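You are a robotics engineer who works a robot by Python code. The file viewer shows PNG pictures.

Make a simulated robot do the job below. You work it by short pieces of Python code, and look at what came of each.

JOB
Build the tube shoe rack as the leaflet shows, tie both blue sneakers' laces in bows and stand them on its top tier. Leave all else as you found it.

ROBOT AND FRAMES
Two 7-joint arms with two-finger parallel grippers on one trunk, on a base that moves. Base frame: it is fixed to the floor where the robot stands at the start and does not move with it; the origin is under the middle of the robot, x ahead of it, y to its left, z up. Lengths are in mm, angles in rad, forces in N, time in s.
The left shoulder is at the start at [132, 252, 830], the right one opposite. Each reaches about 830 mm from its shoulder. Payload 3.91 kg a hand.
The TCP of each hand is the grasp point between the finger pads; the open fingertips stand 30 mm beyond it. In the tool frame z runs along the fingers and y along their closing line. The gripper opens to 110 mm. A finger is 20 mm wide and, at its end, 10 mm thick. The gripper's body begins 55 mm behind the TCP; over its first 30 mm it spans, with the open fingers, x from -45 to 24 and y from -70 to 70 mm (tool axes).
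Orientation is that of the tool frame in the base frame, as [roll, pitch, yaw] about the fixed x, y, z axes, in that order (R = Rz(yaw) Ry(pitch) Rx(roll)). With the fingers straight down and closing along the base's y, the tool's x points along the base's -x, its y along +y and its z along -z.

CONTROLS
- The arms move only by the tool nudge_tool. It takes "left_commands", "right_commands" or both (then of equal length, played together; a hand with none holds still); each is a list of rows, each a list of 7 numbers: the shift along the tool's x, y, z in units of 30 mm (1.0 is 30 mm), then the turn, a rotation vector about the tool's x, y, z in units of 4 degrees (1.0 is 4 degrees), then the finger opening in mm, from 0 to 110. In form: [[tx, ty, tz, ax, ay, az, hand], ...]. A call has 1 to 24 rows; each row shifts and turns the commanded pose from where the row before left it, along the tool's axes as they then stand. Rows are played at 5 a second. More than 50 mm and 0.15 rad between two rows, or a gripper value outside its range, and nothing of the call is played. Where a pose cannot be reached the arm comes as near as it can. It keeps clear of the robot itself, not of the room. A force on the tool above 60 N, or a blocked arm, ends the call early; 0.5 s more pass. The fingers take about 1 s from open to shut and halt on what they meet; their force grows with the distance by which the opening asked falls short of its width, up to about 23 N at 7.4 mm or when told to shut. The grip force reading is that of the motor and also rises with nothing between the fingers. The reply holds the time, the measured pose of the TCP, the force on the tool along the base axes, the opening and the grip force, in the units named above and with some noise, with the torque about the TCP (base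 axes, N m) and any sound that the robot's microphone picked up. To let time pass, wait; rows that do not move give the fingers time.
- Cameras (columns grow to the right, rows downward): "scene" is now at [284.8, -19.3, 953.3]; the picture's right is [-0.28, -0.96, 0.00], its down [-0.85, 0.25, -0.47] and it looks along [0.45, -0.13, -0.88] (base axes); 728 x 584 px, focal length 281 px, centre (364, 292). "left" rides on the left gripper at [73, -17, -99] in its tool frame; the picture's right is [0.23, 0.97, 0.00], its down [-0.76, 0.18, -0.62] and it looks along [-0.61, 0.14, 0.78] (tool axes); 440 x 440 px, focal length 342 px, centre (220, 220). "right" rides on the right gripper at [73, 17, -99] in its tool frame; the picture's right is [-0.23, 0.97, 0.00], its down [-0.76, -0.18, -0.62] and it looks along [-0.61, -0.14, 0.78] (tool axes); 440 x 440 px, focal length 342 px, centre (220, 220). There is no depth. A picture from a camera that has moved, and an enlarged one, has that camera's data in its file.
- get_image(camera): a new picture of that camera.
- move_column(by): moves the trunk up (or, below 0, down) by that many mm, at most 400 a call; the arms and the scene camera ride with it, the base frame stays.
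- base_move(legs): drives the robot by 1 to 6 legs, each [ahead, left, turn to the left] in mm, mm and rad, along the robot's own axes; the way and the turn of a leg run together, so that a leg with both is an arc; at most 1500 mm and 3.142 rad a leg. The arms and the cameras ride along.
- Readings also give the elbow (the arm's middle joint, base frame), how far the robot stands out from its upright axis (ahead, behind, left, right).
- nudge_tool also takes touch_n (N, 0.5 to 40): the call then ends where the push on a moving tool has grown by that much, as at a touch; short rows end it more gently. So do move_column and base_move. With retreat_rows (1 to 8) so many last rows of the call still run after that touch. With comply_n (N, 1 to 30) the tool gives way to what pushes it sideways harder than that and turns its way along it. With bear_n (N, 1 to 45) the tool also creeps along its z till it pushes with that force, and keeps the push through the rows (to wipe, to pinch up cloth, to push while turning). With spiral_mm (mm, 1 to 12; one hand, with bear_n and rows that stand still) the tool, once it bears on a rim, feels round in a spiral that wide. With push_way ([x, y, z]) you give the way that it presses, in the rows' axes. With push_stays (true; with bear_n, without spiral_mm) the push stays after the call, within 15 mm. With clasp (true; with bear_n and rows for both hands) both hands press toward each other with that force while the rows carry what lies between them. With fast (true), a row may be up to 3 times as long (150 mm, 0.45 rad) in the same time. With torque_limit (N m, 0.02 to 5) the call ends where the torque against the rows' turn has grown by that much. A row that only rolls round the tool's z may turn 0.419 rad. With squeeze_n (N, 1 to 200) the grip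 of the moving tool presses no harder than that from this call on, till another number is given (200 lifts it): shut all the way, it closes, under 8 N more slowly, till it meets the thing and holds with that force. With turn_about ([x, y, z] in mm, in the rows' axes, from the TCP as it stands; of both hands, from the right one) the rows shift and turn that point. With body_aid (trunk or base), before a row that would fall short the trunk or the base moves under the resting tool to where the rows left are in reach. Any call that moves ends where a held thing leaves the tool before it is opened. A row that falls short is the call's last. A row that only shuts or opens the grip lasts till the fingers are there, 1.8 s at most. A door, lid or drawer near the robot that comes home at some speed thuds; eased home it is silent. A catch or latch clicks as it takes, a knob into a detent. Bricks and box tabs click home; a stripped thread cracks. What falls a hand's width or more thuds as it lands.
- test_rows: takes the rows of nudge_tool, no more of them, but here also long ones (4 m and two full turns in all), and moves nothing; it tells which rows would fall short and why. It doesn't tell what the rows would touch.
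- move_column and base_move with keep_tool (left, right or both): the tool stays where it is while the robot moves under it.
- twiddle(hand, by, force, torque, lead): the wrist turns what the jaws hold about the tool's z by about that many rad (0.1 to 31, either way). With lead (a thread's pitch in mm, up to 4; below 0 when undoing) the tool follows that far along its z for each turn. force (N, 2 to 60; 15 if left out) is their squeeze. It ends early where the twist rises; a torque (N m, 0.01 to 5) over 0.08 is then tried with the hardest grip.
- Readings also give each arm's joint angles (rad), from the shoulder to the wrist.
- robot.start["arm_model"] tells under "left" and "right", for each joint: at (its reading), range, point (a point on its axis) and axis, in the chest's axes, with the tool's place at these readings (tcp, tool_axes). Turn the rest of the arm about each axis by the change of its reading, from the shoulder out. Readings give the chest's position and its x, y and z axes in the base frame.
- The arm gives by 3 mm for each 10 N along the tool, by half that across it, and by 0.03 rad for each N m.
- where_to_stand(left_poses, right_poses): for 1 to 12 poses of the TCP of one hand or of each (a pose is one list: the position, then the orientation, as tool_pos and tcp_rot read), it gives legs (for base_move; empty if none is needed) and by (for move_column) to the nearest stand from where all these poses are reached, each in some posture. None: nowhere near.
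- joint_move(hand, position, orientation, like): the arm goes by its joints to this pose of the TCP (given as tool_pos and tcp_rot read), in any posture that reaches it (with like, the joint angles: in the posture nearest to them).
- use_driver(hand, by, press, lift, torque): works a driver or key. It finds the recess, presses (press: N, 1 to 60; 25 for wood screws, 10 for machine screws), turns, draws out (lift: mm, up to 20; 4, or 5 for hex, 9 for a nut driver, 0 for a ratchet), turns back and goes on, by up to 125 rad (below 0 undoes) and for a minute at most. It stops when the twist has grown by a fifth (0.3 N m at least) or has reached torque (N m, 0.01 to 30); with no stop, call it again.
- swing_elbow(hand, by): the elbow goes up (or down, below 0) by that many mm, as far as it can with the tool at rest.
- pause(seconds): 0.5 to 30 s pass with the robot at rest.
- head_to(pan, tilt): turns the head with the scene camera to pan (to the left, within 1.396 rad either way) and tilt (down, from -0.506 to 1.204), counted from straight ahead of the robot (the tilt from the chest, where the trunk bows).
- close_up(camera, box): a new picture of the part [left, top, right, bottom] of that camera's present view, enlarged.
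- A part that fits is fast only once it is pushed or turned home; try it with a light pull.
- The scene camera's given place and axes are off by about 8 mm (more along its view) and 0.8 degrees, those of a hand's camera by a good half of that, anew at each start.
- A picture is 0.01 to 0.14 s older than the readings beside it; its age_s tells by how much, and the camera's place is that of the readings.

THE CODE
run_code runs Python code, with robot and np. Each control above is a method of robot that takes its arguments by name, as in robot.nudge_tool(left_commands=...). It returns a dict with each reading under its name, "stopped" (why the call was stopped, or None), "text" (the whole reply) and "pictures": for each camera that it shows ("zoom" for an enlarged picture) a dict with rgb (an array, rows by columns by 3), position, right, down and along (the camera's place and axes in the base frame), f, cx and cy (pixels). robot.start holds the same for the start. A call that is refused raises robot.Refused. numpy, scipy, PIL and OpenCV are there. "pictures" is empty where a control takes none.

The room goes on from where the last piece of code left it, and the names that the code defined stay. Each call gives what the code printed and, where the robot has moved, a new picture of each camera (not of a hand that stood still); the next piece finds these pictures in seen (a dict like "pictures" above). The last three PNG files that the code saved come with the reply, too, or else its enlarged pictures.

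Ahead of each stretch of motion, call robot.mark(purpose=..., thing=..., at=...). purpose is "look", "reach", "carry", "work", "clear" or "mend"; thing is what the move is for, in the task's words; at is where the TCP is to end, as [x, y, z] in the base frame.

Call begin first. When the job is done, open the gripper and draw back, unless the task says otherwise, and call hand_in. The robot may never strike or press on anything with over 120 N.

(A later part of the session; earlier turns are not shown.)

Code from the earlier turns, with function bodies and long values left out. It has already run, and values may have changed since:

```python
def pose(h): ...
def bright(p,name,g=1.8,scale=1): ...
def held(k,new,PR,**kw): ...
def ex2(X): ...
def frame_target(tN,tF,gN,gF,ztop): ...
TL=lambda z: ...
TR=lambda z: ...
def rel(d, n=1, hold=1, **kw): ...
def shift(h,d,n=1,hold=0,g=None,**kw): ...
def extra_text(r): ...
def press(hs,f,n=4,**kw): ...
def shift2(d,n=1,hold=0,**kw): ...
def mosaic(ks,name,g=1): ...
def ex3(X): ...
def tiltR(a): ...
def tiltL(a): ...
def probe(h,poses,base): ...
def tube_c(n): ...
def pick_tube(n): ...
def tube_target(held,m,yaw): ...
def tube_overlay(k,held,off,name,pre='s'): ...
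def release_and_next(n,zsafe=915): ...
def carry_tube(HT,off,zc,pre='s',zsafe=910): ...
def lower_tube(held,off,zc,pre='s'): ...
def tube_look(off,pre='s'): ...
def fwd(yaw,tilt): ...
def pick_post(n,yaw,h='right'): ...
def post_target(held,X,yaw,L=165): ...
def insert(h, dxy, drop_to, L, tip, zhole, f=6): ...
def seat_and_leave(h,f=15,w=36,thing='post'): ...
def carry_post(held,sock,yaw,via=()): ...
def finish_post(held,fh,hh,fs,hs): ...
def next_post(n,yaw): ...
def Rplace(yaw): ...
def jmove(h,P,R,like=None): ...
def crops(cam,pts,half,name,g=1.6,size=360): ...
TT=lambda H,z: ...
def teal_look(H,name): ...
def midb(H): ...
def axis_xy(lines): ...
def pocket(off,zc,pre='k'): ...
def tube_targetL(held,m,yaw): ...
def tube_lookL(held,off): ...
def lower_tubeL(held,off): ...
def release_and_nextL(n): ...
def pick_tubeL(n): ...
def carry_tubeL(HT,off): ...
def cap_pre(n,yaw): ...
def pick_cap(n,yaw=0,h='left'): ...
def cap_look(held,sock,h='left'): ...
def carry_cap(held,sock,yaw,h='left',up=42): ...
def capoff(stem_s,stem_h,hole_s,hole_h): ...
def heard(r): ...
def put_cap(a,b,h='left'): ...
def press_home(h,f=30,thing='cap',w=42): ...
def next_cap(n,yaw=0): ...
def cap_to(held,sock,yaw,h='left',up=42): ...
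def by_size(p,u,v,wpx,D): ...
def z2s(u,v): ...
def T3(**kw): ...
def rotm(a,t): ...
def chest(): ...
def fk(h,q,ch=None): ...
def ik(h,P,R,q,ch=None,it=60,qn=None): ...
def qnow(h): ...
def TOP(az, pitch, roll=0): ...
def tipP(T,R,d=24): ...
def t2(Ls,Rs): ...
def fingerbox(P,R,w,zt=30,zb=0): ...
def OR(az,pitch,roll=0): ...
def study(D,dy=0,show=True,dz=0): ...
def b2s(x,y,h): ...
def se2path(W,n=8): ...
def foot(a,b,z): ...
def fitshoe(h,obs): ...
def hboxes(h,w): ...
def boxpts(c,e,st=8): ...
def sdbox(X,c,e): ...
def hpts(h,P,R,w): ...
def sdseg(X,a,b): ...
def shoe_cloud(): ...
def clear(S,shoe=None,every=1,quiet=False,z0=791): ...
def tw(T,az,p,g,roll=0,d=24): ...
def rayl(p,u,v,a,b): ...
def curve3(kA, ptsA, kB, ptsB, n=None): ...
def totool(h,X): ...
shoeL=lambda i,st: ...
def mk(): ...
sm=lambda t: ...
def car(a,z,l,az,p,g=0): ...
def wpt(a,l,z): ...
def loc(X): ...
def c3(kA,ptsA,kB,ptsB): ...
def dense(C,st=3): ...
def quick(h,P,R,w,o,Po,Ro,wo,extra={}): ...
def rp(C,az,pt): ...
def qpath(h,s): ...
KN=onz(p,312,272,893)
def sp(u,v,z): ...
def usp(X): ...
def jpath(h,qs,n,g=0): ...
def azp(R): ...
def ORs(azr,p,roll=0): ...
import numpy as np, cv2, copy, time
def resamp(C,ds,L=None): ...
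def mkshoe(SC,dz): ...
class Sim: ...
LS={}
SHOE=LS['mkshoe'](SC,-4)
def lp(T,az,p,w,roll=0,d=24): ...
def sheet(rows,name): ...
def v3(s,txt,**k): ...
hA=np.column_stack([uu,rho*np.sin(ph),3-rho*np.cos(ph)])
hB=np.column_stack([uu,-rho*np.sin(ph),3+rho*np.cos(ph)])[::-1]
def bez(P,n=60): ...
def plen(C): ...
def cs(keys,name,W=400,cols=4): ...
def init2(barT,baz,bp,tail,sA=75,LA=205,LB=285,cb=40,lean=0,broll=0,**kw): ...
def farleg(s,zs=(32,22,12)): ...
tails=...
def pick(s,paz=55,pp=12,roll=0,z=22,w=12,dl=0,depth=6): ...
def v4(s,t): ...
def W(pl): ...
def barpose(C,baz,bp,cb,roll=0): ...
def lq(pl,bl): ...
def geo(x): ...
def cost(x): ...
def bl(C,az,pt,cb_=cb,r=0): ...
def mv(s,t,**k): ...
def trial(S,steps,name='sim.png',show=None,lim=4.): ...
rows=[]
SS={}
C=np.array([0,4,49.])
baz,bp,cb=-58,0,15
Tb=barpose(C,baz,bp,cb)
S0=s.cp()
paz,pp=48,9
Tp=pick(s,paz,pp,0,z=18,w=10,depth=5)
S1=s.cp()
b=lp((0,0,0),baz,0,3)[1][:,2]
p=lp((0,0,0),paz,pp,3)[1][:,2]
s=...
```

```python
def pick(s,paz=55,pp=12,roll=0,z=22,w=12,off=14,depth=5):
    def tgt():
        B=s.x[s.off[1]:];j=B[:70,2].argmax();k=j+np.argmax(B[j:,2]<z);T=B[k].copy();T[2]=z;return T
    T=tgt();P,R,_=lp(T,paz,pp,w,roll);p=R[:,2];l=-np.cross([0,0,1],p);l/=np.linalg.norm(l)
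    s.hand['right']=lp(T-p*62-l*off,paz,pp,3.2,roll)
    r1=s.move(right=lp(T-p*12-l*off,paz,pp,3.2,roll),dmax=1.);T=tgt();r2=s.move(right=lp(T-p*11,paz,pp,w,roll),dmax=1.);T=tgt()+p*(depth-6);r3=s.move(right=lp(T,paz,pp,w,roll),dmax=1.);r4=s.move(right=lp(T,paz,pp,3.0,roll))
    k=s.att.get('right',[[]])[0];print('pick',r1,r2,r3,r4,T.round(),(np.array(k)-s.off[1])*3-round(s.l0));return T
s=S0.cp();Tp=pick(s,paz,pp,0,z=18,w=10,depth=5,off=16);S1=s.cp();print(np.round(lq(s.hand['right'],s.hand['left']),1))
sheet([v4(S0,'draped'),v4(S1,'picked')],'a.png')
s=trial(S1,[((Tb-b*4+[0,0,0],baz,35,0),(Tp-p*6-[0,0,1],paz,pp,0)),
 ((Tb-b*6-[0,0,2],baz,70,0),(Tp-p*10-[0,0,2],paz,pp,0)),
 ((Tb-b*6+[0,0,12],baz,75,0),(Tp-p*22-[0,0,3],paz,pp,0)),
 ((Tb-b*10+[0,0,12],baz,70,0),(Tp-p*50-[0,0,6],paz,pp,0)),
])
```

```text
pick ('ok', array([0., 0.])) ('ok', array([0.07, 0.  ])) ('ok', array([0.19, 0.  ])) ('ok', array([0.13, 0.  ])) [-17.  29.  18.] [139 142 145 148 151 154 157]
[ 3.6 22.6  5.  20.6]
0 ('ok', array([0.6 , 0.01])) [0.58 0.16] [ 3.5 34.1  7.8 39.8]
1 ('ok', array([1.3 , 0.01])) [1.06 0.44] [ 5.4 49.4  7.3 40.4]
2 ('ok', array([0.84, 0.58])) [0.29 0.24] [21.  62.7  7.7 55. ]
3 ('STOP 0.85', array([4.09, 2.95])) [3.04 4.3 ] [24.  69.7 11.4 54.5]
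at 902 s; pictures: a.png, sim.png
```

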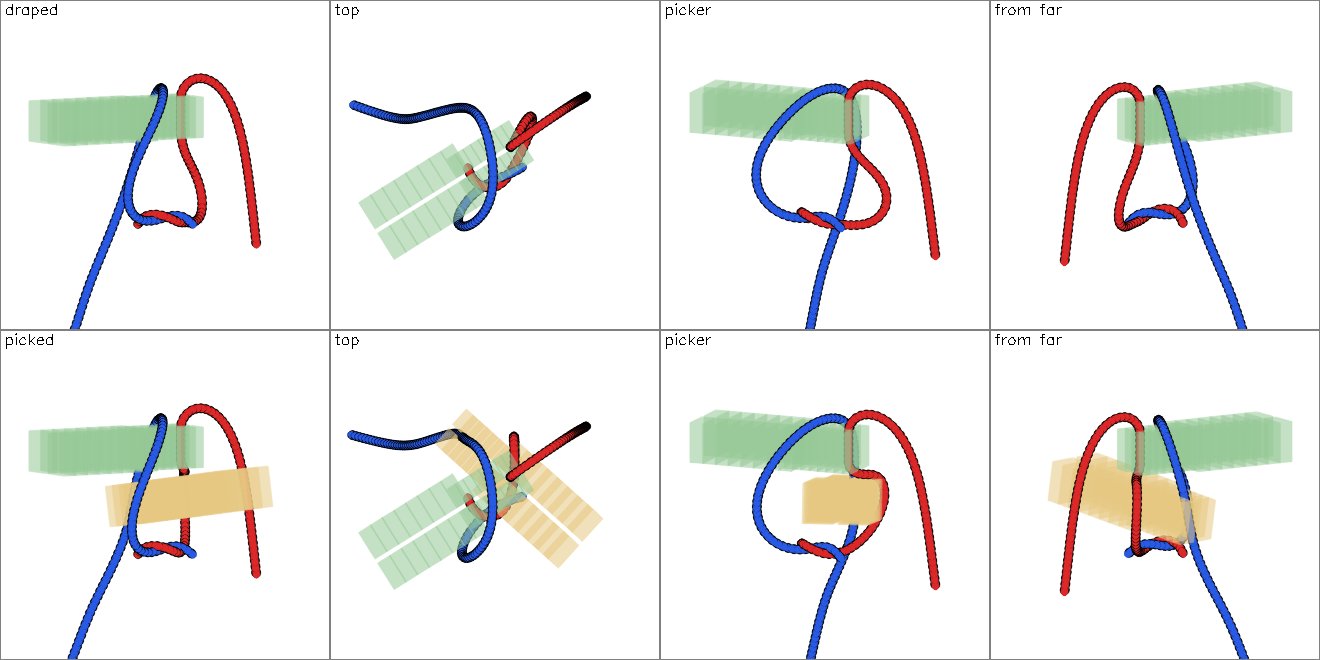

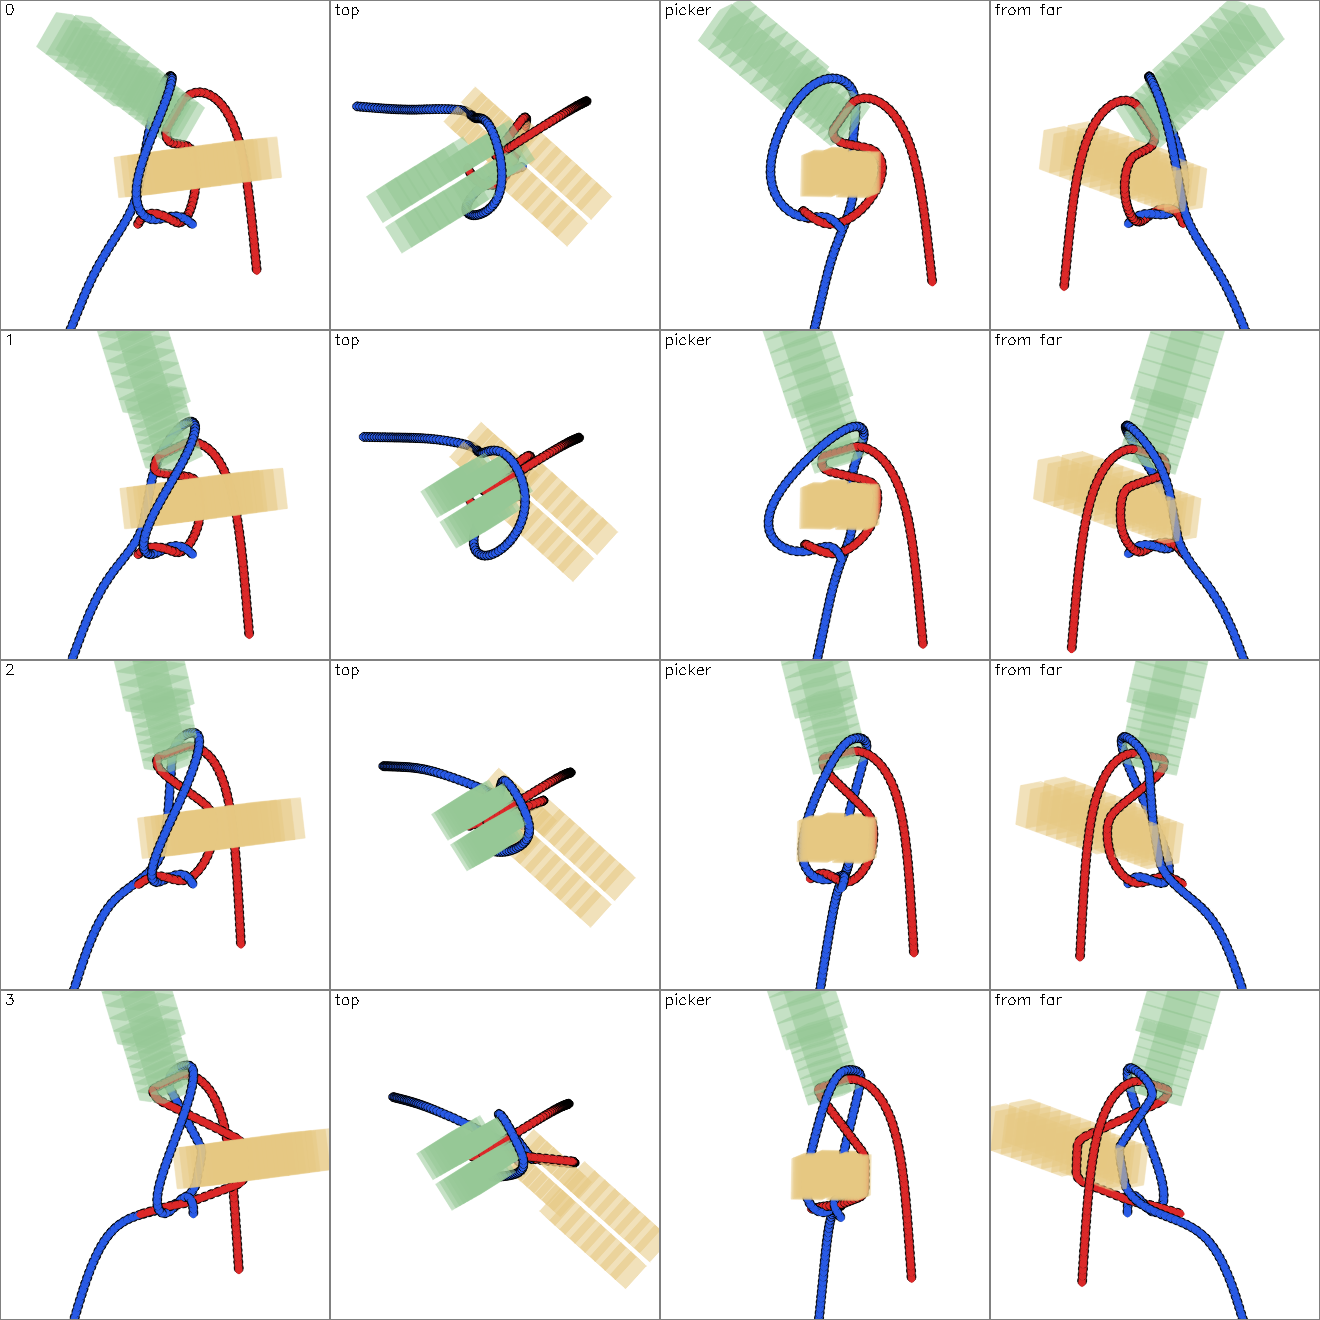

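```python
C=np.array([0,2,56.]);baz,bp,cb=-60,5,27;Tb=barpose(C,baz,bp,cb)
s=init2(Tb,baz,bp,tails['left'],cb=cb,mu=2.,sA=78,lean=0);s.relax(100);print(Tb,farleg(s,(28,18,6)));S0=s.cp()
paz,pp=48,22
Tp=pick(s,paz,pp,0,z=5,w=10,depth=5,off=6);S1=s.cp();print(np.round(lq(s.hand['right'],s.hand['left']),1))
sheet([v4(S0,'draped'),v4(S1,'picked')],'a.png')
b=lp((0,0,0),baz,0,3)[1][:,2];p=lp((0,0,0),paz,pp,3)[1][:,2];print(p)
s=trial(S1,[((Tb-[0,0,6],baz,bp,0),(Tp-p*20,paz,pp,0)),
 ((Tb+[-4,6,-10],baz,10,0),([10,-6,20],paz,pp,0)),
 ((Tb+[-20,6,-28],baz,30,0),([18,-14,12],paz,35,0)),
 ((Tb+[-38,2,-32],baz,55,0),([20,-12,10],paz,45,0)),
])
```

```text
[18.12 12.46 54.17] [(148, [-19.0, 24.0, 27.0]), (160, [-22.0, 24.0, 16.0]), (172, [-25.0, 25.0, 4.0])]
pick ('ok', array([0.  , 0.01])) ('ok', array([0.  , 0.01])) ('ok', array([0.02, 0.02])) ('ok', array([0.01, 0.  ])) [-25.  31.   5.] [160 163 166 169 172 175 178 181]
[ 4.1  4.9  5.8 23.8]
[-0.69  0.62 -0.37]
0 ('ok', array([0.01, 0.07])) [0.23 0.07] [-0.7  9.2  7.  22.5]
1 ('STOP 0.62', array([0.03, 4.17])) [2.23 0.6 ] [ 3.1 20.2  8.2 28.8]
at 902 s; pictures: a.png, sim.png
```

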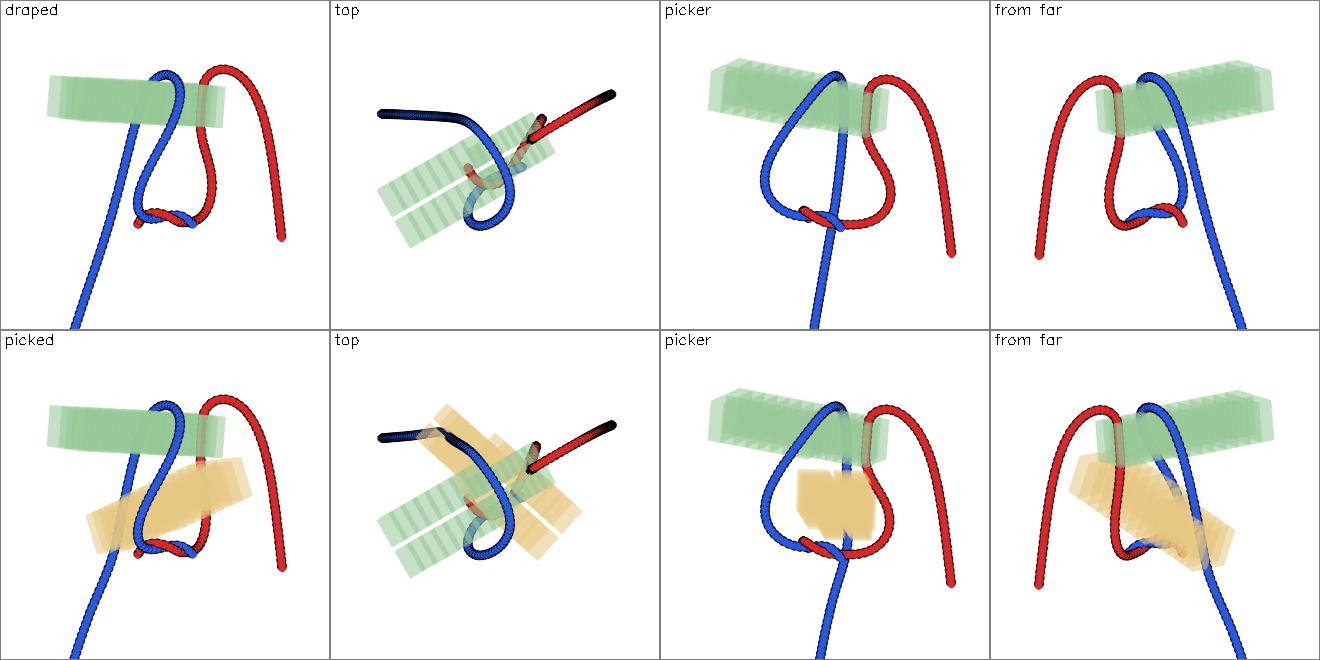

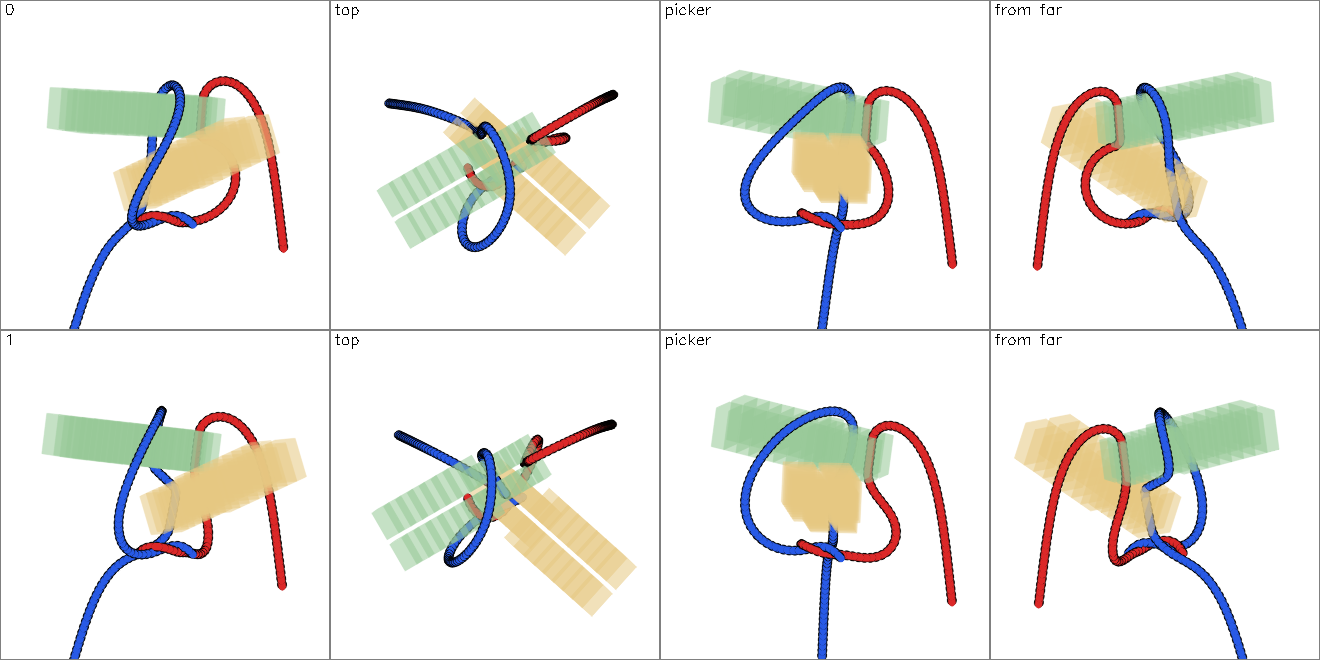

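```python
def init3(T,baz,bp,tail,sA=80,V=40,dep=4,LA=205,LB=285,cb=8,bulge=17,**kw):
    # T: point on tool axis, 6 mm from the tip
    P,R,w=lp(T,baz,bp,3.0);T=np.array(T,float);x,z=R[:,0],R[:,2];v=np.radians(V);E=T+z*(6-dep)
    e1=x*np.cos(v)+z*np.sin(v);e2=-x*np.cos(v)+z*np.sin(v)
    a0=np.vstack([[-14,0,-5],[-13,1,0],hA,[13,4,4]]);l0=plen(a0)
    for k in np.arange(3,80,1.):
        c=bez([a0[-1],a0[-1]+np.array([.95,.3,0])*k,E+x*10+e1*k*.8,E+x*10])
        if plen(c)+11>=sA: break
    m=bez([E+x*10,E+x*10-e1*7.5,E-x*10-e2*7.5,E-x*10])
    c2=bez([E-x*10,E-x*10+e2*30,E+z*48+[0,0,20],E+z*50+[0,5,-40]])
    A=LS['resamp'](np.vstack([a0,c[1:],m[1:],c2[1:]]),3,l0+LA)
    C=T-z*(cb-6);nn=R[:,1]*np.sign(-R[1,1]);nn[2]=0;nn/=np.linalg.norm(nn)
    b0=np.vstack([[14,0,-5],[13,-1,0],hB,[-13,-5,4]])
    c=np.vstack([b0,bez([b0[-1],b0[-1]+[-2,-6,6],C+nn*bulge-[0,0,22],C+nn*bulge])[1:],bez([C+nn*bulge,C+nn*bulge+[0,0,21],C-nn*18+[0,0,21],C-nn*19])[1:],bez([C-nn*19,C-nn*20-[0,0,30]]+tail)[1:]])
    B=LS['resamp'](c,3,plen(b0)+LB)
    for X in (A,B): X[:,2]=np.maximum(X[:,2],-100)
    kw.setdefault('EI',35000.)
    s=LS['Sim']([A,B],SHOE,**kw);s.l0=l0;s.hand['left']=(P,R,3.0);s.h0=dict(s.hand);s.grab('left');return s
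Tb=np.array([6,6,50.]);baz,bp=-58,5
s=init3(Tb,baz,bp,tails['left'],mu=2.,sA=80);s.relax(100);print(farleg(s,(28,18,6)),s.att['left'][0]*3-s.l0);S0=s.cp()
paz,pp=48,10
Tp=pick(s,paz,pp,0,z=17,w=10,depth=5,off=9);S1=s.cp();print(np.round(lq(s.hand['right'],s.hand['left']),1))
sheet([v4(S0,'draped'),v4(S1,'picked')],'a.png')
b=lp((0,0,0),baz,0,3)[1][:,2];p=lp((0,0,0),paz,pp,3)[1][:,2];l=-np.cross([0,0,1],p);l/=np.linalg.norm(l)
s=trial(S1,[((Tb+[0,0,2],baz,30,0),(Tp-p*15-l*6-[0,0,2],paz,pp,0)),
 ((Tb+[0,0,3],baz,45,0),(Tp-p*35-l*4-[0,0,6],paz,pp,0)),
 ((Tb+[-6,-2,0],baz,50,0),(Tp-p*55-[0,0,10],paz,pp,0)),
 ((Tb+[-30,-6,-15],baz,50,0),(Tp-p*70+l*10-[0,0,18],paz,pp,0)),
])
```

```text
[(133, [-15.0, 26.0, 27.0]), (142, [-18.0, 26.0, 18.0]), (157, [-23.0, 26.0, 4.0])] [70.49 73.49 76.49 79.49 82.49 85.49 88.49]
pick ('ok', array([0., 0.])) ('ok', array([0.03, 0.  ])) ('ok', array([0.13, 0.01])) ('ok', array([0.12, 0.  ])) [-17.  29.  17.] [133 136 139 142 145 148 151]
[ 4.5 24.8  6.9 34.4]
0 ('ok', array([0.01, 0.01])) [0.02 0.01] [ 7.3 28.9  8.3 42.8]
1 ('STOP 0.97', array([0.04, 4.06])) [2.41 0.06] [12.5 48.5  8.8 44. ]
at 902 s; pictures: a.png, sim.png
```

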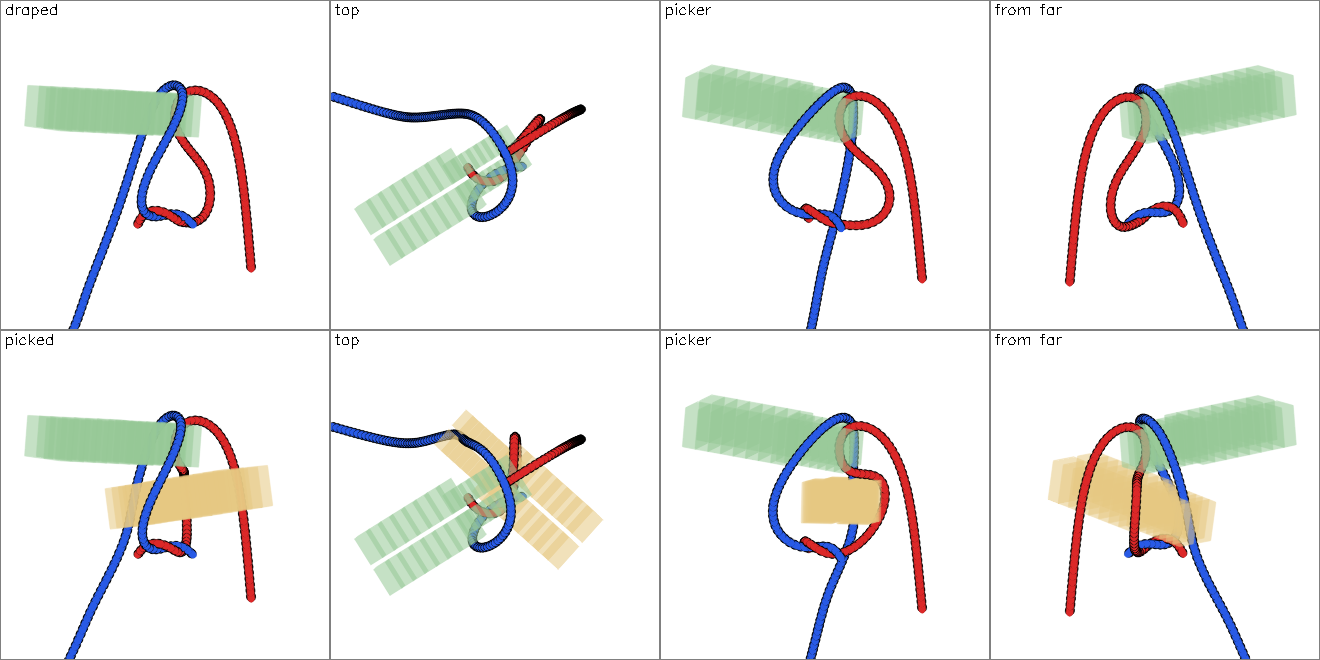

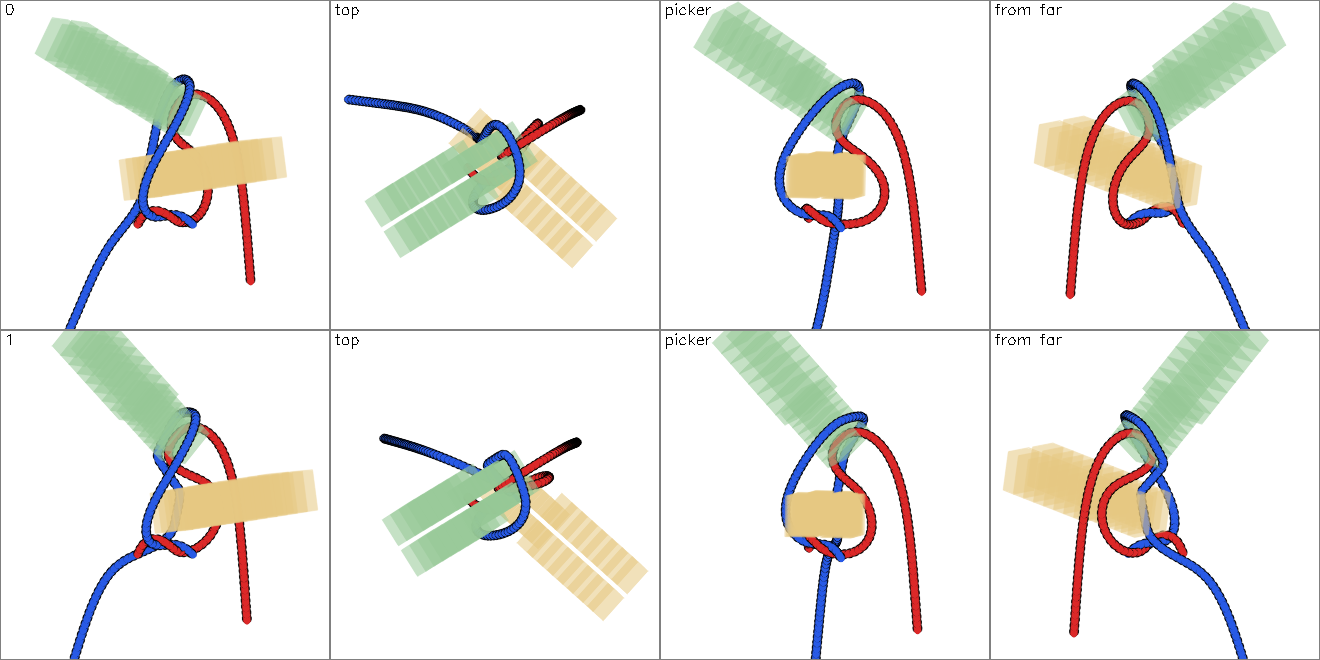

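```python
def run(S,steps,mu,lim=3.):
    s=S.cp();s.mu=mu;out=[]
    for i,(L,R) in enumerate(steps):
        r=s.move(lim=lim,dmax=.8,its=6,left=lp(L[0],L[1],L[2],3,L[3]),right=lp(R[0],R[1],R[2],3,R[3]));out.append(float(r[1].max()))
        if r[0]!='ok': out.append(r[0]);break
    return out,s
n_=np.cross(b,[0,0,1])
FIN=((np.array([-35,-5,30.]),baz,45,0),(np.array([42,-25,8.]),60,15,0))
CH={'rev':[((Tb+[0,0,2],baz,30,0),(Tp-p*15-l*6-[0,0,2],paz,pp,0)),((Tb+[0,0,3],baz,45,0),(Tp-p*35-l*4-[0,0,6],paz,pp,0)),((Tb+[-6,-2,0],baz,50,0),(Tp-p*55-[0,0,10],paz,pp,0)),FIN],
'back':[((Tb-b*14+[0,0,0],baz,25,0),(Tp-p*10-[0,0,2],paz,pp,0)),((Tb-b*18+[0,0,6],baz,35,0),(Tp-p*30-[0,0,5],paz,pp,0)),((Tb-b*14+[0,0,4],baz,35,0),(Tp-p*52-[0,0,10],paz,pp,0)),FIN],
'follow':[((Tb-b*12+n_*10+[0,0,2],baz,15,0),(Tp-p*14-[0,0,2],paz,pp,0)),((Tb-b*14+n_*22+[0,0,2],baz,25,0),(Tp-p*34-[0,0,5],paz,pp,0)),((Tb-b*22+n_*22+[0,0,-2],baz,35,0),(Tp-p*52-[0,0,10],paz,pp,0)),FIN],
'flat':[((Tb-b*14+[0,0,-2],baz,0,0),(Tp-p*10-[0,0,2],paz,pp,0)),((Tb-b*16+[0,0,2],baz,0,0),(Tp-p*30-[0,0,5],paz,pp,0)),((Tb-b*16+[0,0,2],baz,10,0),(Tp-p*52-[0,0,10],paz,pp,0)),FIN]}
t0=time.time()
for k,st in CH.items():
    for mu in (.8,1.2,2.):
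        print(k,mu,run(S1,st,mu)[0])
print(time.time()-t0)
```

```text
rev 0.8 [0.11, 0.53, 0.2, 0.27]
rev 1.2 [0.03, 2.31, 2.0, 1.64]
rev 2.0 [0.03, 3.1, 'STOP 0.88']
back 0.8 [0.12, 0.28, 1.35, 2.41]
back 1.2 [0.44, 0.52, 3.09, 'STOP 0.89']
back 2.0 [0.62, 0.98, 3.09, 'STOP 0.64']
follow 0.8 [0.21, 0.5, 2.63, 3.09, 'STOP 0.06']
follow 1.2 [0.18, 0.46, 3.08, 'STOP 0.78']
follow 2.0 [0.51, 0.79, 3.14, 'STOP 0.61']
flat 0.8 [0.12, 0.23, 2.68, 3.01, 'STOP 0.11']
flat 1.2 [0.1, 0.32, 3.09, 'STOP 0.75']
flat 2.0 [0.29, 1.47, 3.09, 'STOP 0.43']
73.59952735900879
at 902 s; pictures: none, as the robot has not moved
```

```python
S1.mu=2.
s=trial(S1,CH['back'],lim=3)
o,s2=run(S1,CH['rev']+[((np.array([-55,-3,12.]),-85,30,0),(np.array([75,-5,8.]),85,15,0)),((np.array([-62,-3,8.]),-85,30,0),(np.array([100,0,8.]),85,15,0))],.8,lim=5);print(o)
sheet([[s2.view(0,5,sc=2,W=500,cen=(15,0,10)),s2.view(0,89,sc=2,W=500,cen=(15,0,10))]],'a.png')
```

```text
0 ('ok', array([0.74, 0.05])) [0.19 0.53] [ 6.  43.   7.8 40.8]
1 ('ok', array([1.04, 0.07])) [0.32 0.92] [18.9 58.7  9.1 46.8]
2 ('STOP 0.65', array([3.02, 0.36])) [1.26 3.57] [19.2 64.6  8.2 45.5]
[0.11, 0.53, 0.2, 0.27, 0.11, 0.24]
at 902 s; pictures: sim.png, a.png
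```

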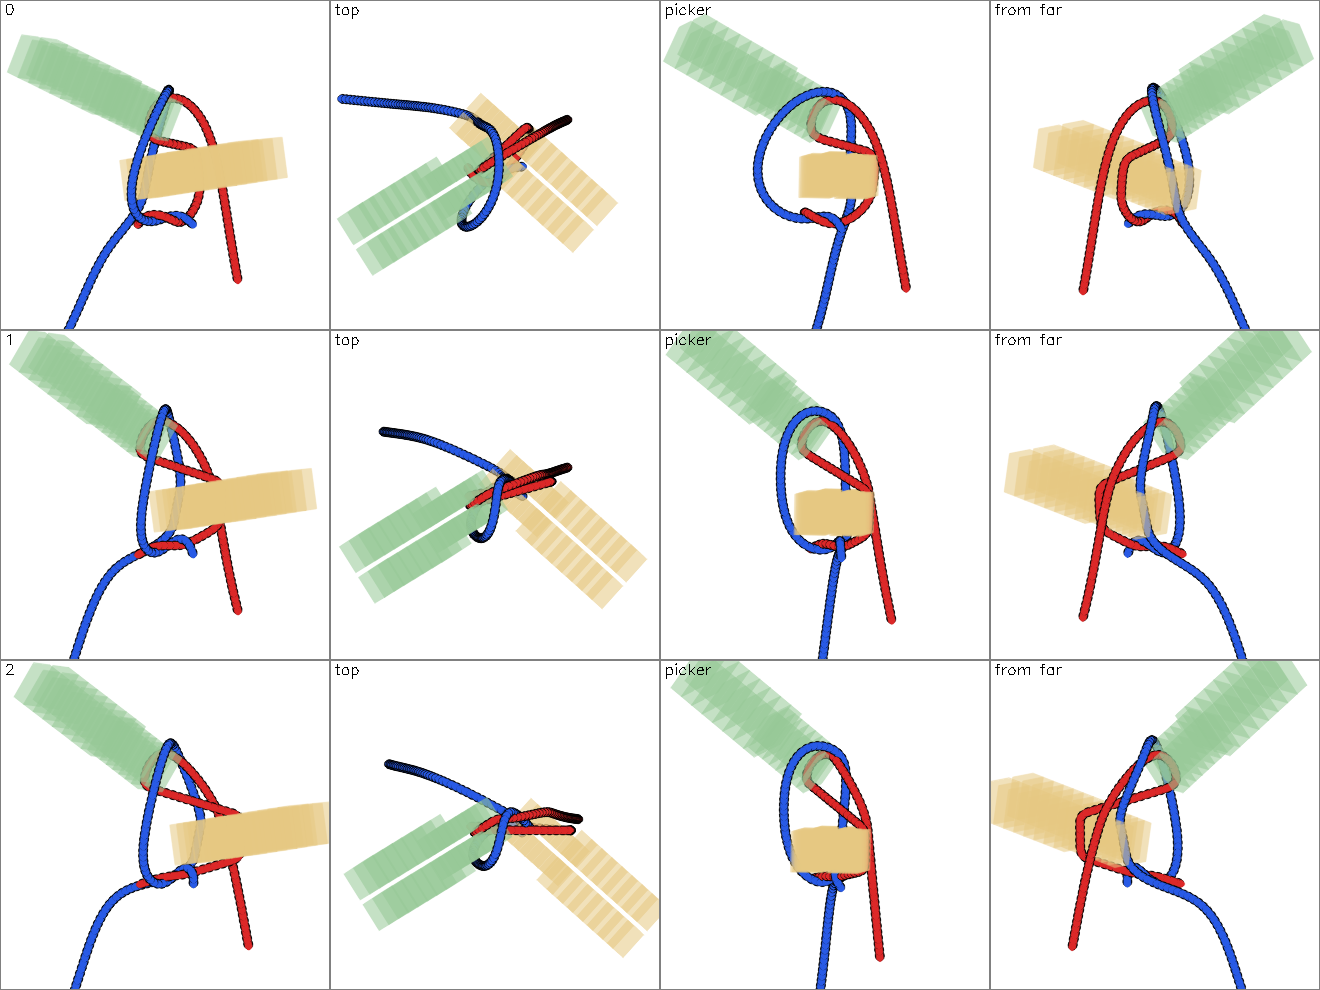

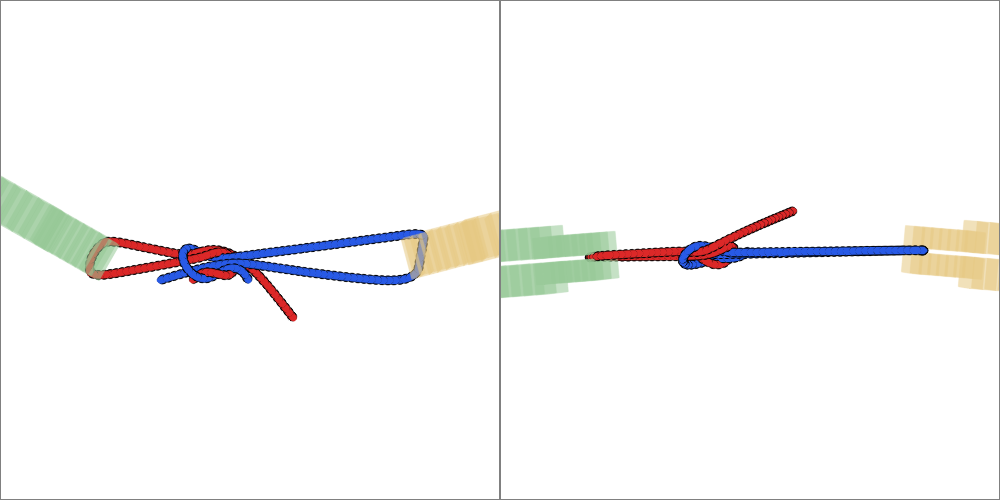

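```python
MF=np.column_stack([sp(1,0,0)-KN,sp(0,1,0)-KN,[0,0,1]])
def Wi(P,R,w): return (MF.T@(P-KN),MF.T@R,w)
Pr,Rr,_=Wi(*pose('right'),3.0);Tr=Pr+24*Rr[:,2];print(Tr)
a0=np.vstack([[-14,0,-5],[-13,1,0],hA,[13,4,4]]);l0=plen(a0)
A=np.vstack([a0,[[19,7,2],[30,24,-7],[42,40,-4],[56,48,5],[70,52,15]],bez([[76,56,22],Tr-Rr[:,0]*35,Tr-Rr[:,0]*10],12),Tr+Rr[:,0]*10,Tr+Rr[:,0]*40-[0,0,15]])
print('sA at pad',plen(A[:-2])+10-l0)
A=LS['resamp'](A,3,l0+205)
b0=np.vstack([[14,0,-5],[13,-1,0],hB,[-13,-5,4]])
B=LS['resamp'](np.vstack([b0,[[-12,-18,2],[5,-36,-4],[35,-50,-10],[55,-58,-50],[70,-62,-95],[110,-65,-100],[150,-120,-100]]]),3,plen(b0)+285)
s=LS['Sim']([A,B],SHOE,EI=35000.,mu=1.5);s.l0=l0;s.hand['right']=(Pr,Rr,3.0);s.h0=dict(s.hand);s.grab('right');s.relax(30);SA=s.cp()
rows=[]
for tg in [((38,12,48),85,25),((28,8,55),85,40)]:
    s=SA.cp();s.move(right=lp((55,25,85),88,45,3),dmax=1.5,its=5);s.move(right=lp(*tg,3),dmax=1.2,its=5);s.relax(30)
    rows.append([s.view(0,0,sc=2,W=330,cen=(10,0,45)),s.view(0,89,sc=2,W=330),s.view(90,0,sc=2,W=330,cen=(10,0,45))])
    for ss in (70,80,92,104,114): k=int((ss+l0)/3);t=s.x[k+1]-s.x[k-1];print(ss,s.x[k].round(),(t/6).round(2))
sheet(rows,'sim.png')
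```

```text
[94.18 81.92 43.12]
sA at pad 155.77688681204643
70 [22. 58. 17.] [-0.34 -0.11  0.93]
80 [19. 55. 28.] [-0.27 -0.37  0.89]
92 [16. 49. 39.] [-0.15 -0.54  0.83]
104 [15. 42. 48.] [ 0.01 -0.67  0.75]
114 [16. 36. 54.] [ 0.17 -0.75  0.64]
70 [ 5. 52. 17.] [-0.42 -0.3   0.85]
80 [ 1. 47. 27.] [-0.27 -0.49  0.83]
92 [-1. 41. 37.] [-0.11 -0.58  0.8 ]
104 [-1. 34. 46.] [ 0.07 -0.64  0.77]
114 [ 0. 28. 53.] [ 0.24 -0.67  0.71]
at 902 s; pictures: sim.png
```

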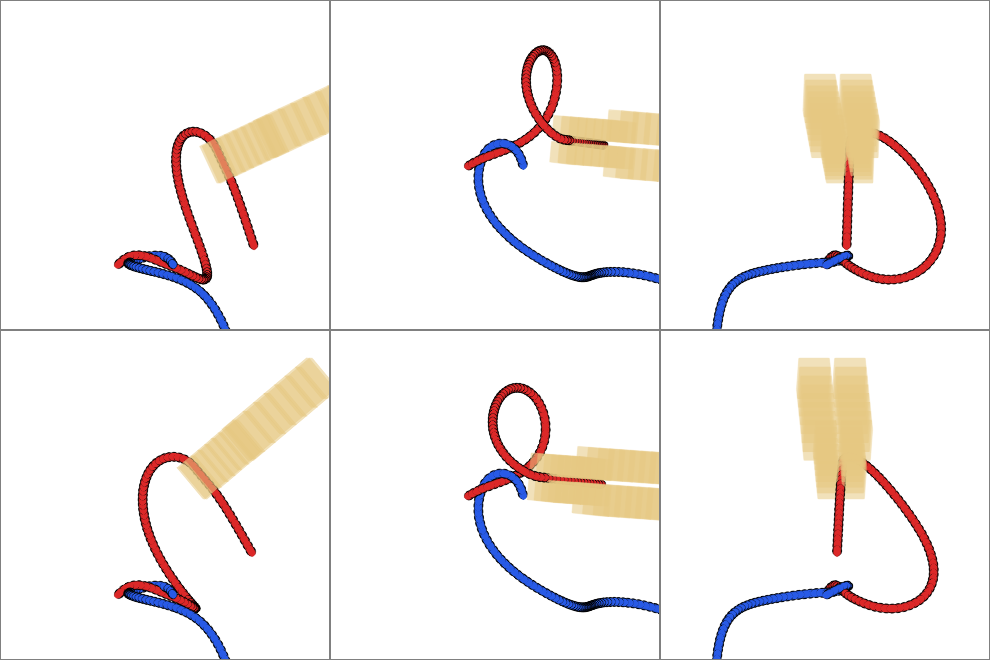

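```python
Tb=np.array([8,2,50.]);baz,bp=-58,3
s=init3(Tb,baz,bp,tails['left'],mu=2.,sA=92,V=5,dep=4,cb=8,bulge=15);s.relax(100);print(farleg(s,(28,18,6)),s.att['left'][0]*3-s.l0);S0=s.cp()
paz,pp=48,10
Tp=pick(s,paz,pp,0,z=17,w=10,depth=4,off=12);S1=s.cp();print(np.round(lq(s.hand['right'],s.hand['left']),1))
sheet([v4(S0,'draped'),v4(S1,'picked')],'a.png')
A_=np.array
FIN=((A_([-40,-2,25.]),-90,55,0),(A_([45,-10,8.]),85,20,0))
CH={'yaw1':[((Tb+[-8,-2,2],-75,20,0),(Tp+[6,-12,-2],70,12,0)),((Tb+[-14,0,0],-95,35,0),(A_([5,-2,12.]),95,20,0)),((Tb+[-22,2,-6],-100,45,0),(A_([25,-8,8.]),100,25,0)),FIN],
'yaw2':[((Tb+[-12,-6,0],-70,25,0),(Tp+[4,-6,-2],60,10,0)),((Tb+[-20,-4,-2],-90,35,0),(A_([-6,4,10.]),90,35,0)),((Tb+[-24,0,-6],-95,45,0),(A_([14,-8,8.]),100,55,0)),FIN],
'left':[((Tb+[0,0,2],-80,15,0),(Tp+[2,-16,-2],65,10,0)),((Tb+[-4,4,2],-105,30,0),(A_([4,-10,12.]),80,15,0)),((Tb+[-14,4,-4],-105,40,0),(A_([26,-20,8.]),85,20,0)),FIN]}
for k,st in CH.items():
    for mu in (1.2,2.):
        print(k,mu,run(S1,st,mu)[0])
```

```text
[(133, [-14.0, 22.0, 27.0]), (145, [-18.0, 23.0, 15.0]), (157, [-22.0, 23.0, 4.0])] [ 82.49  85.49  88.49  91.49  94.49  97.49 100.49]
pick ('ok', array([0.02, 0.03])) ('ok', array([0.04, 0.23])) ('ok', array([0.04, 0.53])) ('ok', array([0.05, 0.7 ])) [-15.  25.  17.] [  4   7  10  13  16  19  22 136 139 142 145 148 151]
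[ 4.4 25.   8.4 30.6]
yaw1 1.2 [0.67, 1.04, 3.22, 'STOP 0.69']
yaw1 2.0 [3.03, 'STOP 1.00']
yaw2 1.2 [2.88, 2.94, 3.04, 'STOP 0.19']
yaw2 2.0 [3.05, 'STOP 0.61']
left 1.2 [0.57, 1.13, 3.13, 'STOP 0.70']
left 2.0 [0.57, 2.42, 3.04, 'STOP 0.57']
at 902 s; pictures: a.png
```

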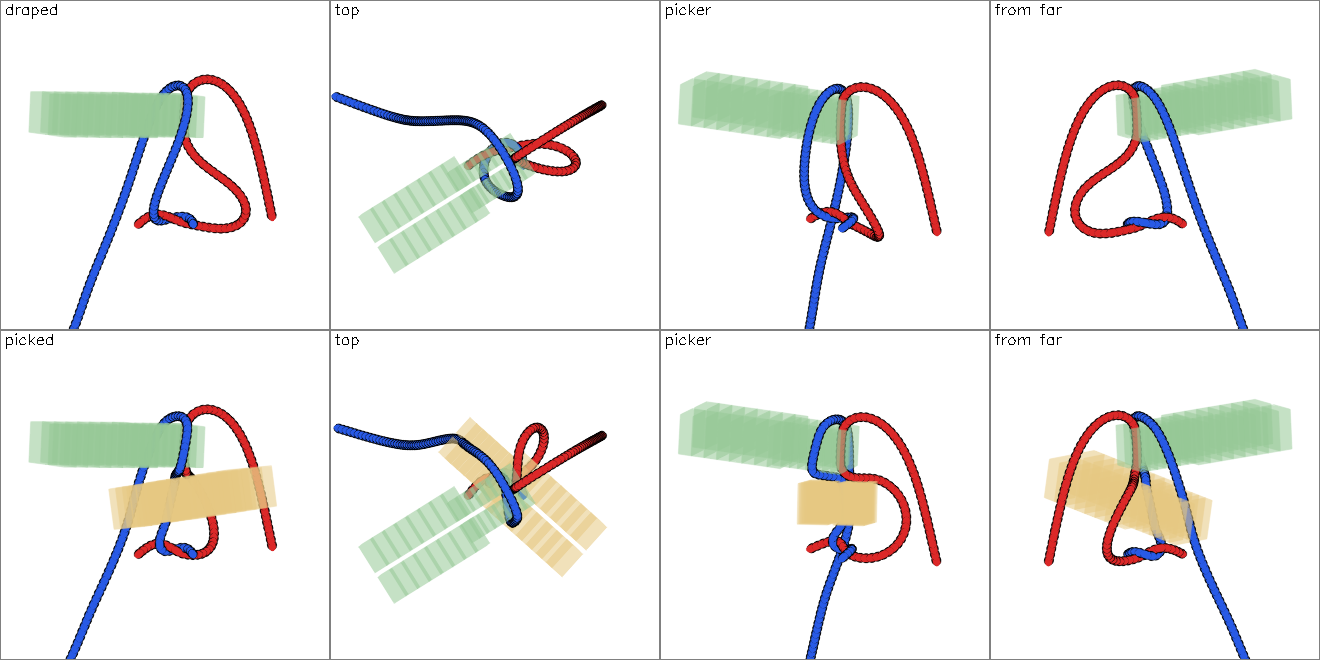

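```python
C=np.array([-4,4,64.]);baz,bp,cb=-62,5,36;Tb=barpose(C,baz,bp,cb)
s=init3(Tb,baz,bp,tails['left'],mu=2.,sA=88,V=5,dep=5,cb=cb,bulge=20);s.relax(100);print(Tb,farleg(s,(28,18,6)));S0=s.cp()
paz,pp=50,14
Tp=pick(s,paz,pp,0,z=17,w=11,depth=5,off=3);S1=s.cp();print(np.round(lq(s.hand['right'],s.hand['left']),1))
sheet([v4(S0,'draped'),v4(S1,'picked')],'a.png')
b=lp((0,0,0),baz,0,3)[1][:,2]
st=[((Tb+[0,2,-4],baz,bp,0),(A_([6,-6,20.]),paz,20,0)),
    ((Tb+[-4,6,-24],baz,10,0),(A_([20,-20,12.]),paz,40,0)),
    ((Tb+[-4,6,-32]-b*25,baz,15,0),(A_([20,-16,10.]),paz,45,0)),
    ((Tb+[-4,6,-36]-b*55,baz,40,0),(A_([20,-16,10.]),paz,45,0))]
s=trial(S1,st,lim=3)
```

```text
[22.39 18.03 61.39] [(163, [-27.0, 28.0, 26.0]), (172, [-28.0, 29.0, 17.0]), (184, [-30.0, 29.0, 5.0])]
pick ('ok', array([0.  , 0.01])) ('ok', array([0., 0.])) ('ok', array([0., 0.])) ('ok', array([0., 0.])) [-27.  28.  17.] [163 166 169 172 175 178 181]
[10.3  2.3  7.  22.7]
0 ('STOP 0.94', array([0.  , 3.09])) [1.48 0.45] [15.9 31.8 10.8 21.5]
at 902 s; pictures: a.png, sim.png
```

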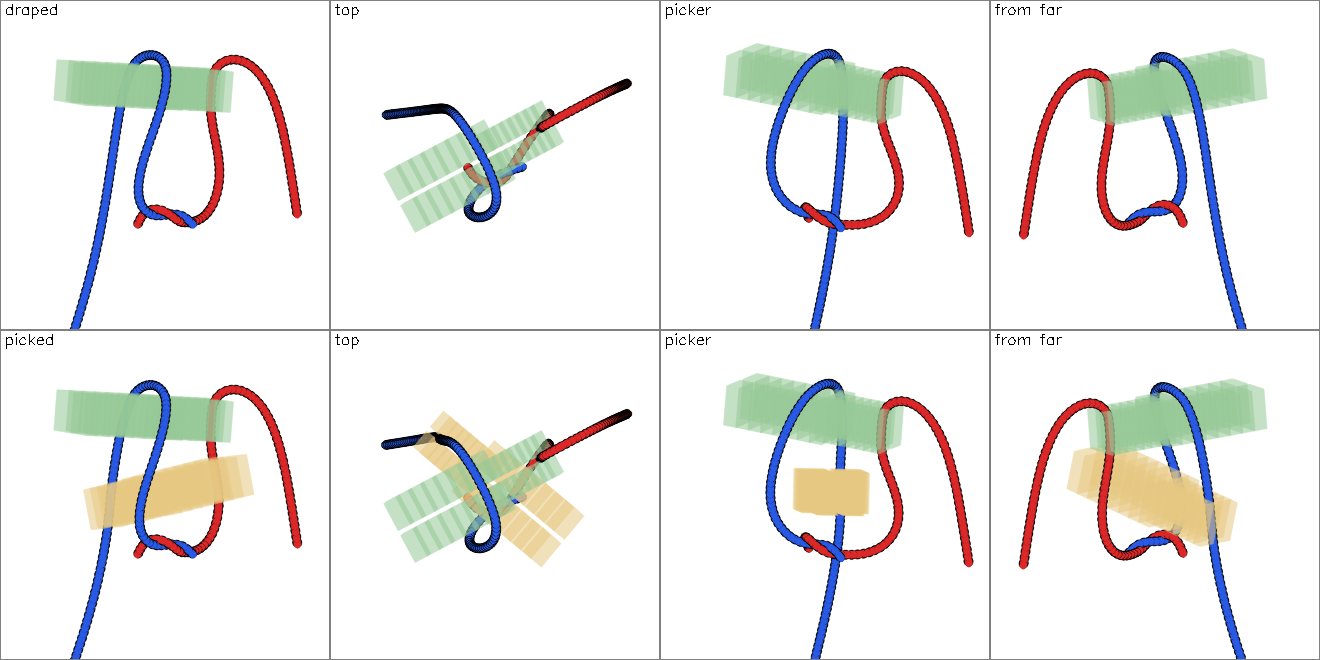

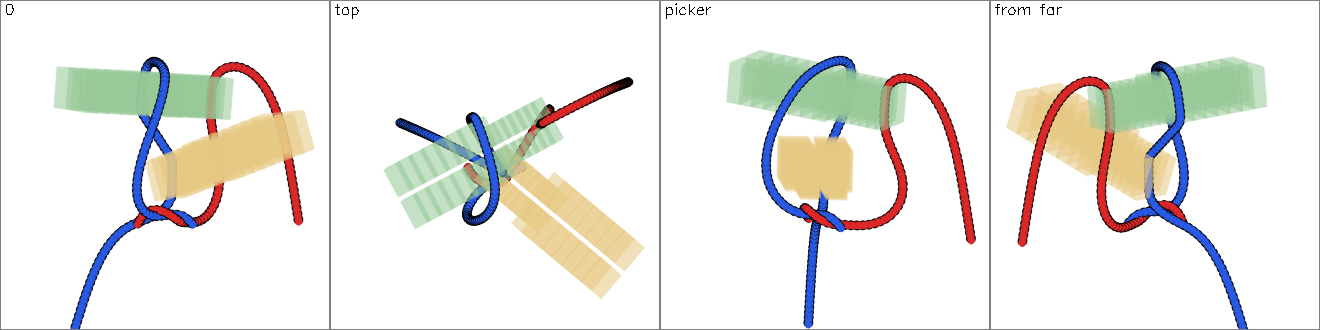

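```python
far=np.cross([0,0,1],b)
def rt(Cc,dn,db,dz,az,pt):
    # picker tip such that its top exit lies at corner K + offsets
    K=Cc+16*far-[0,0,10];E=K-far*dn+b*db+[0,0,dz];R=lp((0,0,0),az,pt,3)[1];return (E+R[:,0]*10-R[:,2]*1,az,pt,0)
def lt(Cc,az,pt,back=0): return (barpose(Cc,az,pt,cb-back),az,pt,0)
C1=C+[0,0,-3];C2=C+[3,-3,-18];C3=C+[3,-3,-30]
st=[(lt(C1,baz,5),rt(C1,10,0,-28,paz,14)),
    (lt(C2,baz,5),rt(C2,28,6,-10,paz,20)),
    (lt(C3,baz,5),rt(C3,30,8,-8,paz,50)),
    (lt(C3+[0,0,-4],baz,10,25),rt(C3,26,8,-8,paz,50)),
    (lt(C3+[0,0,-8],baz,35,50),rt(C3,26,8,-8,paz,50)),
    ((A_([-55,-5,15.]),-85,50,0),(A_([35,-15,8.]),70,30,0))]
for x in st: print(x[0][0].round(),x[1][0].round())
s=trial(S1,st,lim=3,show=(1,2,3,4,5))
```

```text
[22. 18. 58.] [-4.  7. 14.]
[25. 15. 43.] [ 13. -10.  17.]
[25. 15. 31.] [ 19. -13.  10.]
[ 3.  3. 29.] [17. -9. 10.]
[-15.  -7.  37.] [17. -9. 10.]
[-55.  -5.  15.] [ 35. -15.   8.]
0 ('ok', array([0.  , 0.56])) [0.36 0.  ] [18.5 22.5  5.2 22.3]
1 ('ok', array([0.01, 1.15])) [0.87 0.12] [ 6.3 36.3  7.9 16.4]
2 ('ok', array([0.01, 1.28])) [0.82 0.06] [ 2.4 23.7  6.9 12.8]
3 ('STOP 0.96', array([0.  , 3.12])) [2.6 1.5] [-0.  32.4  5.1 20.8]
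at 902 s; pictures: sim.png
```

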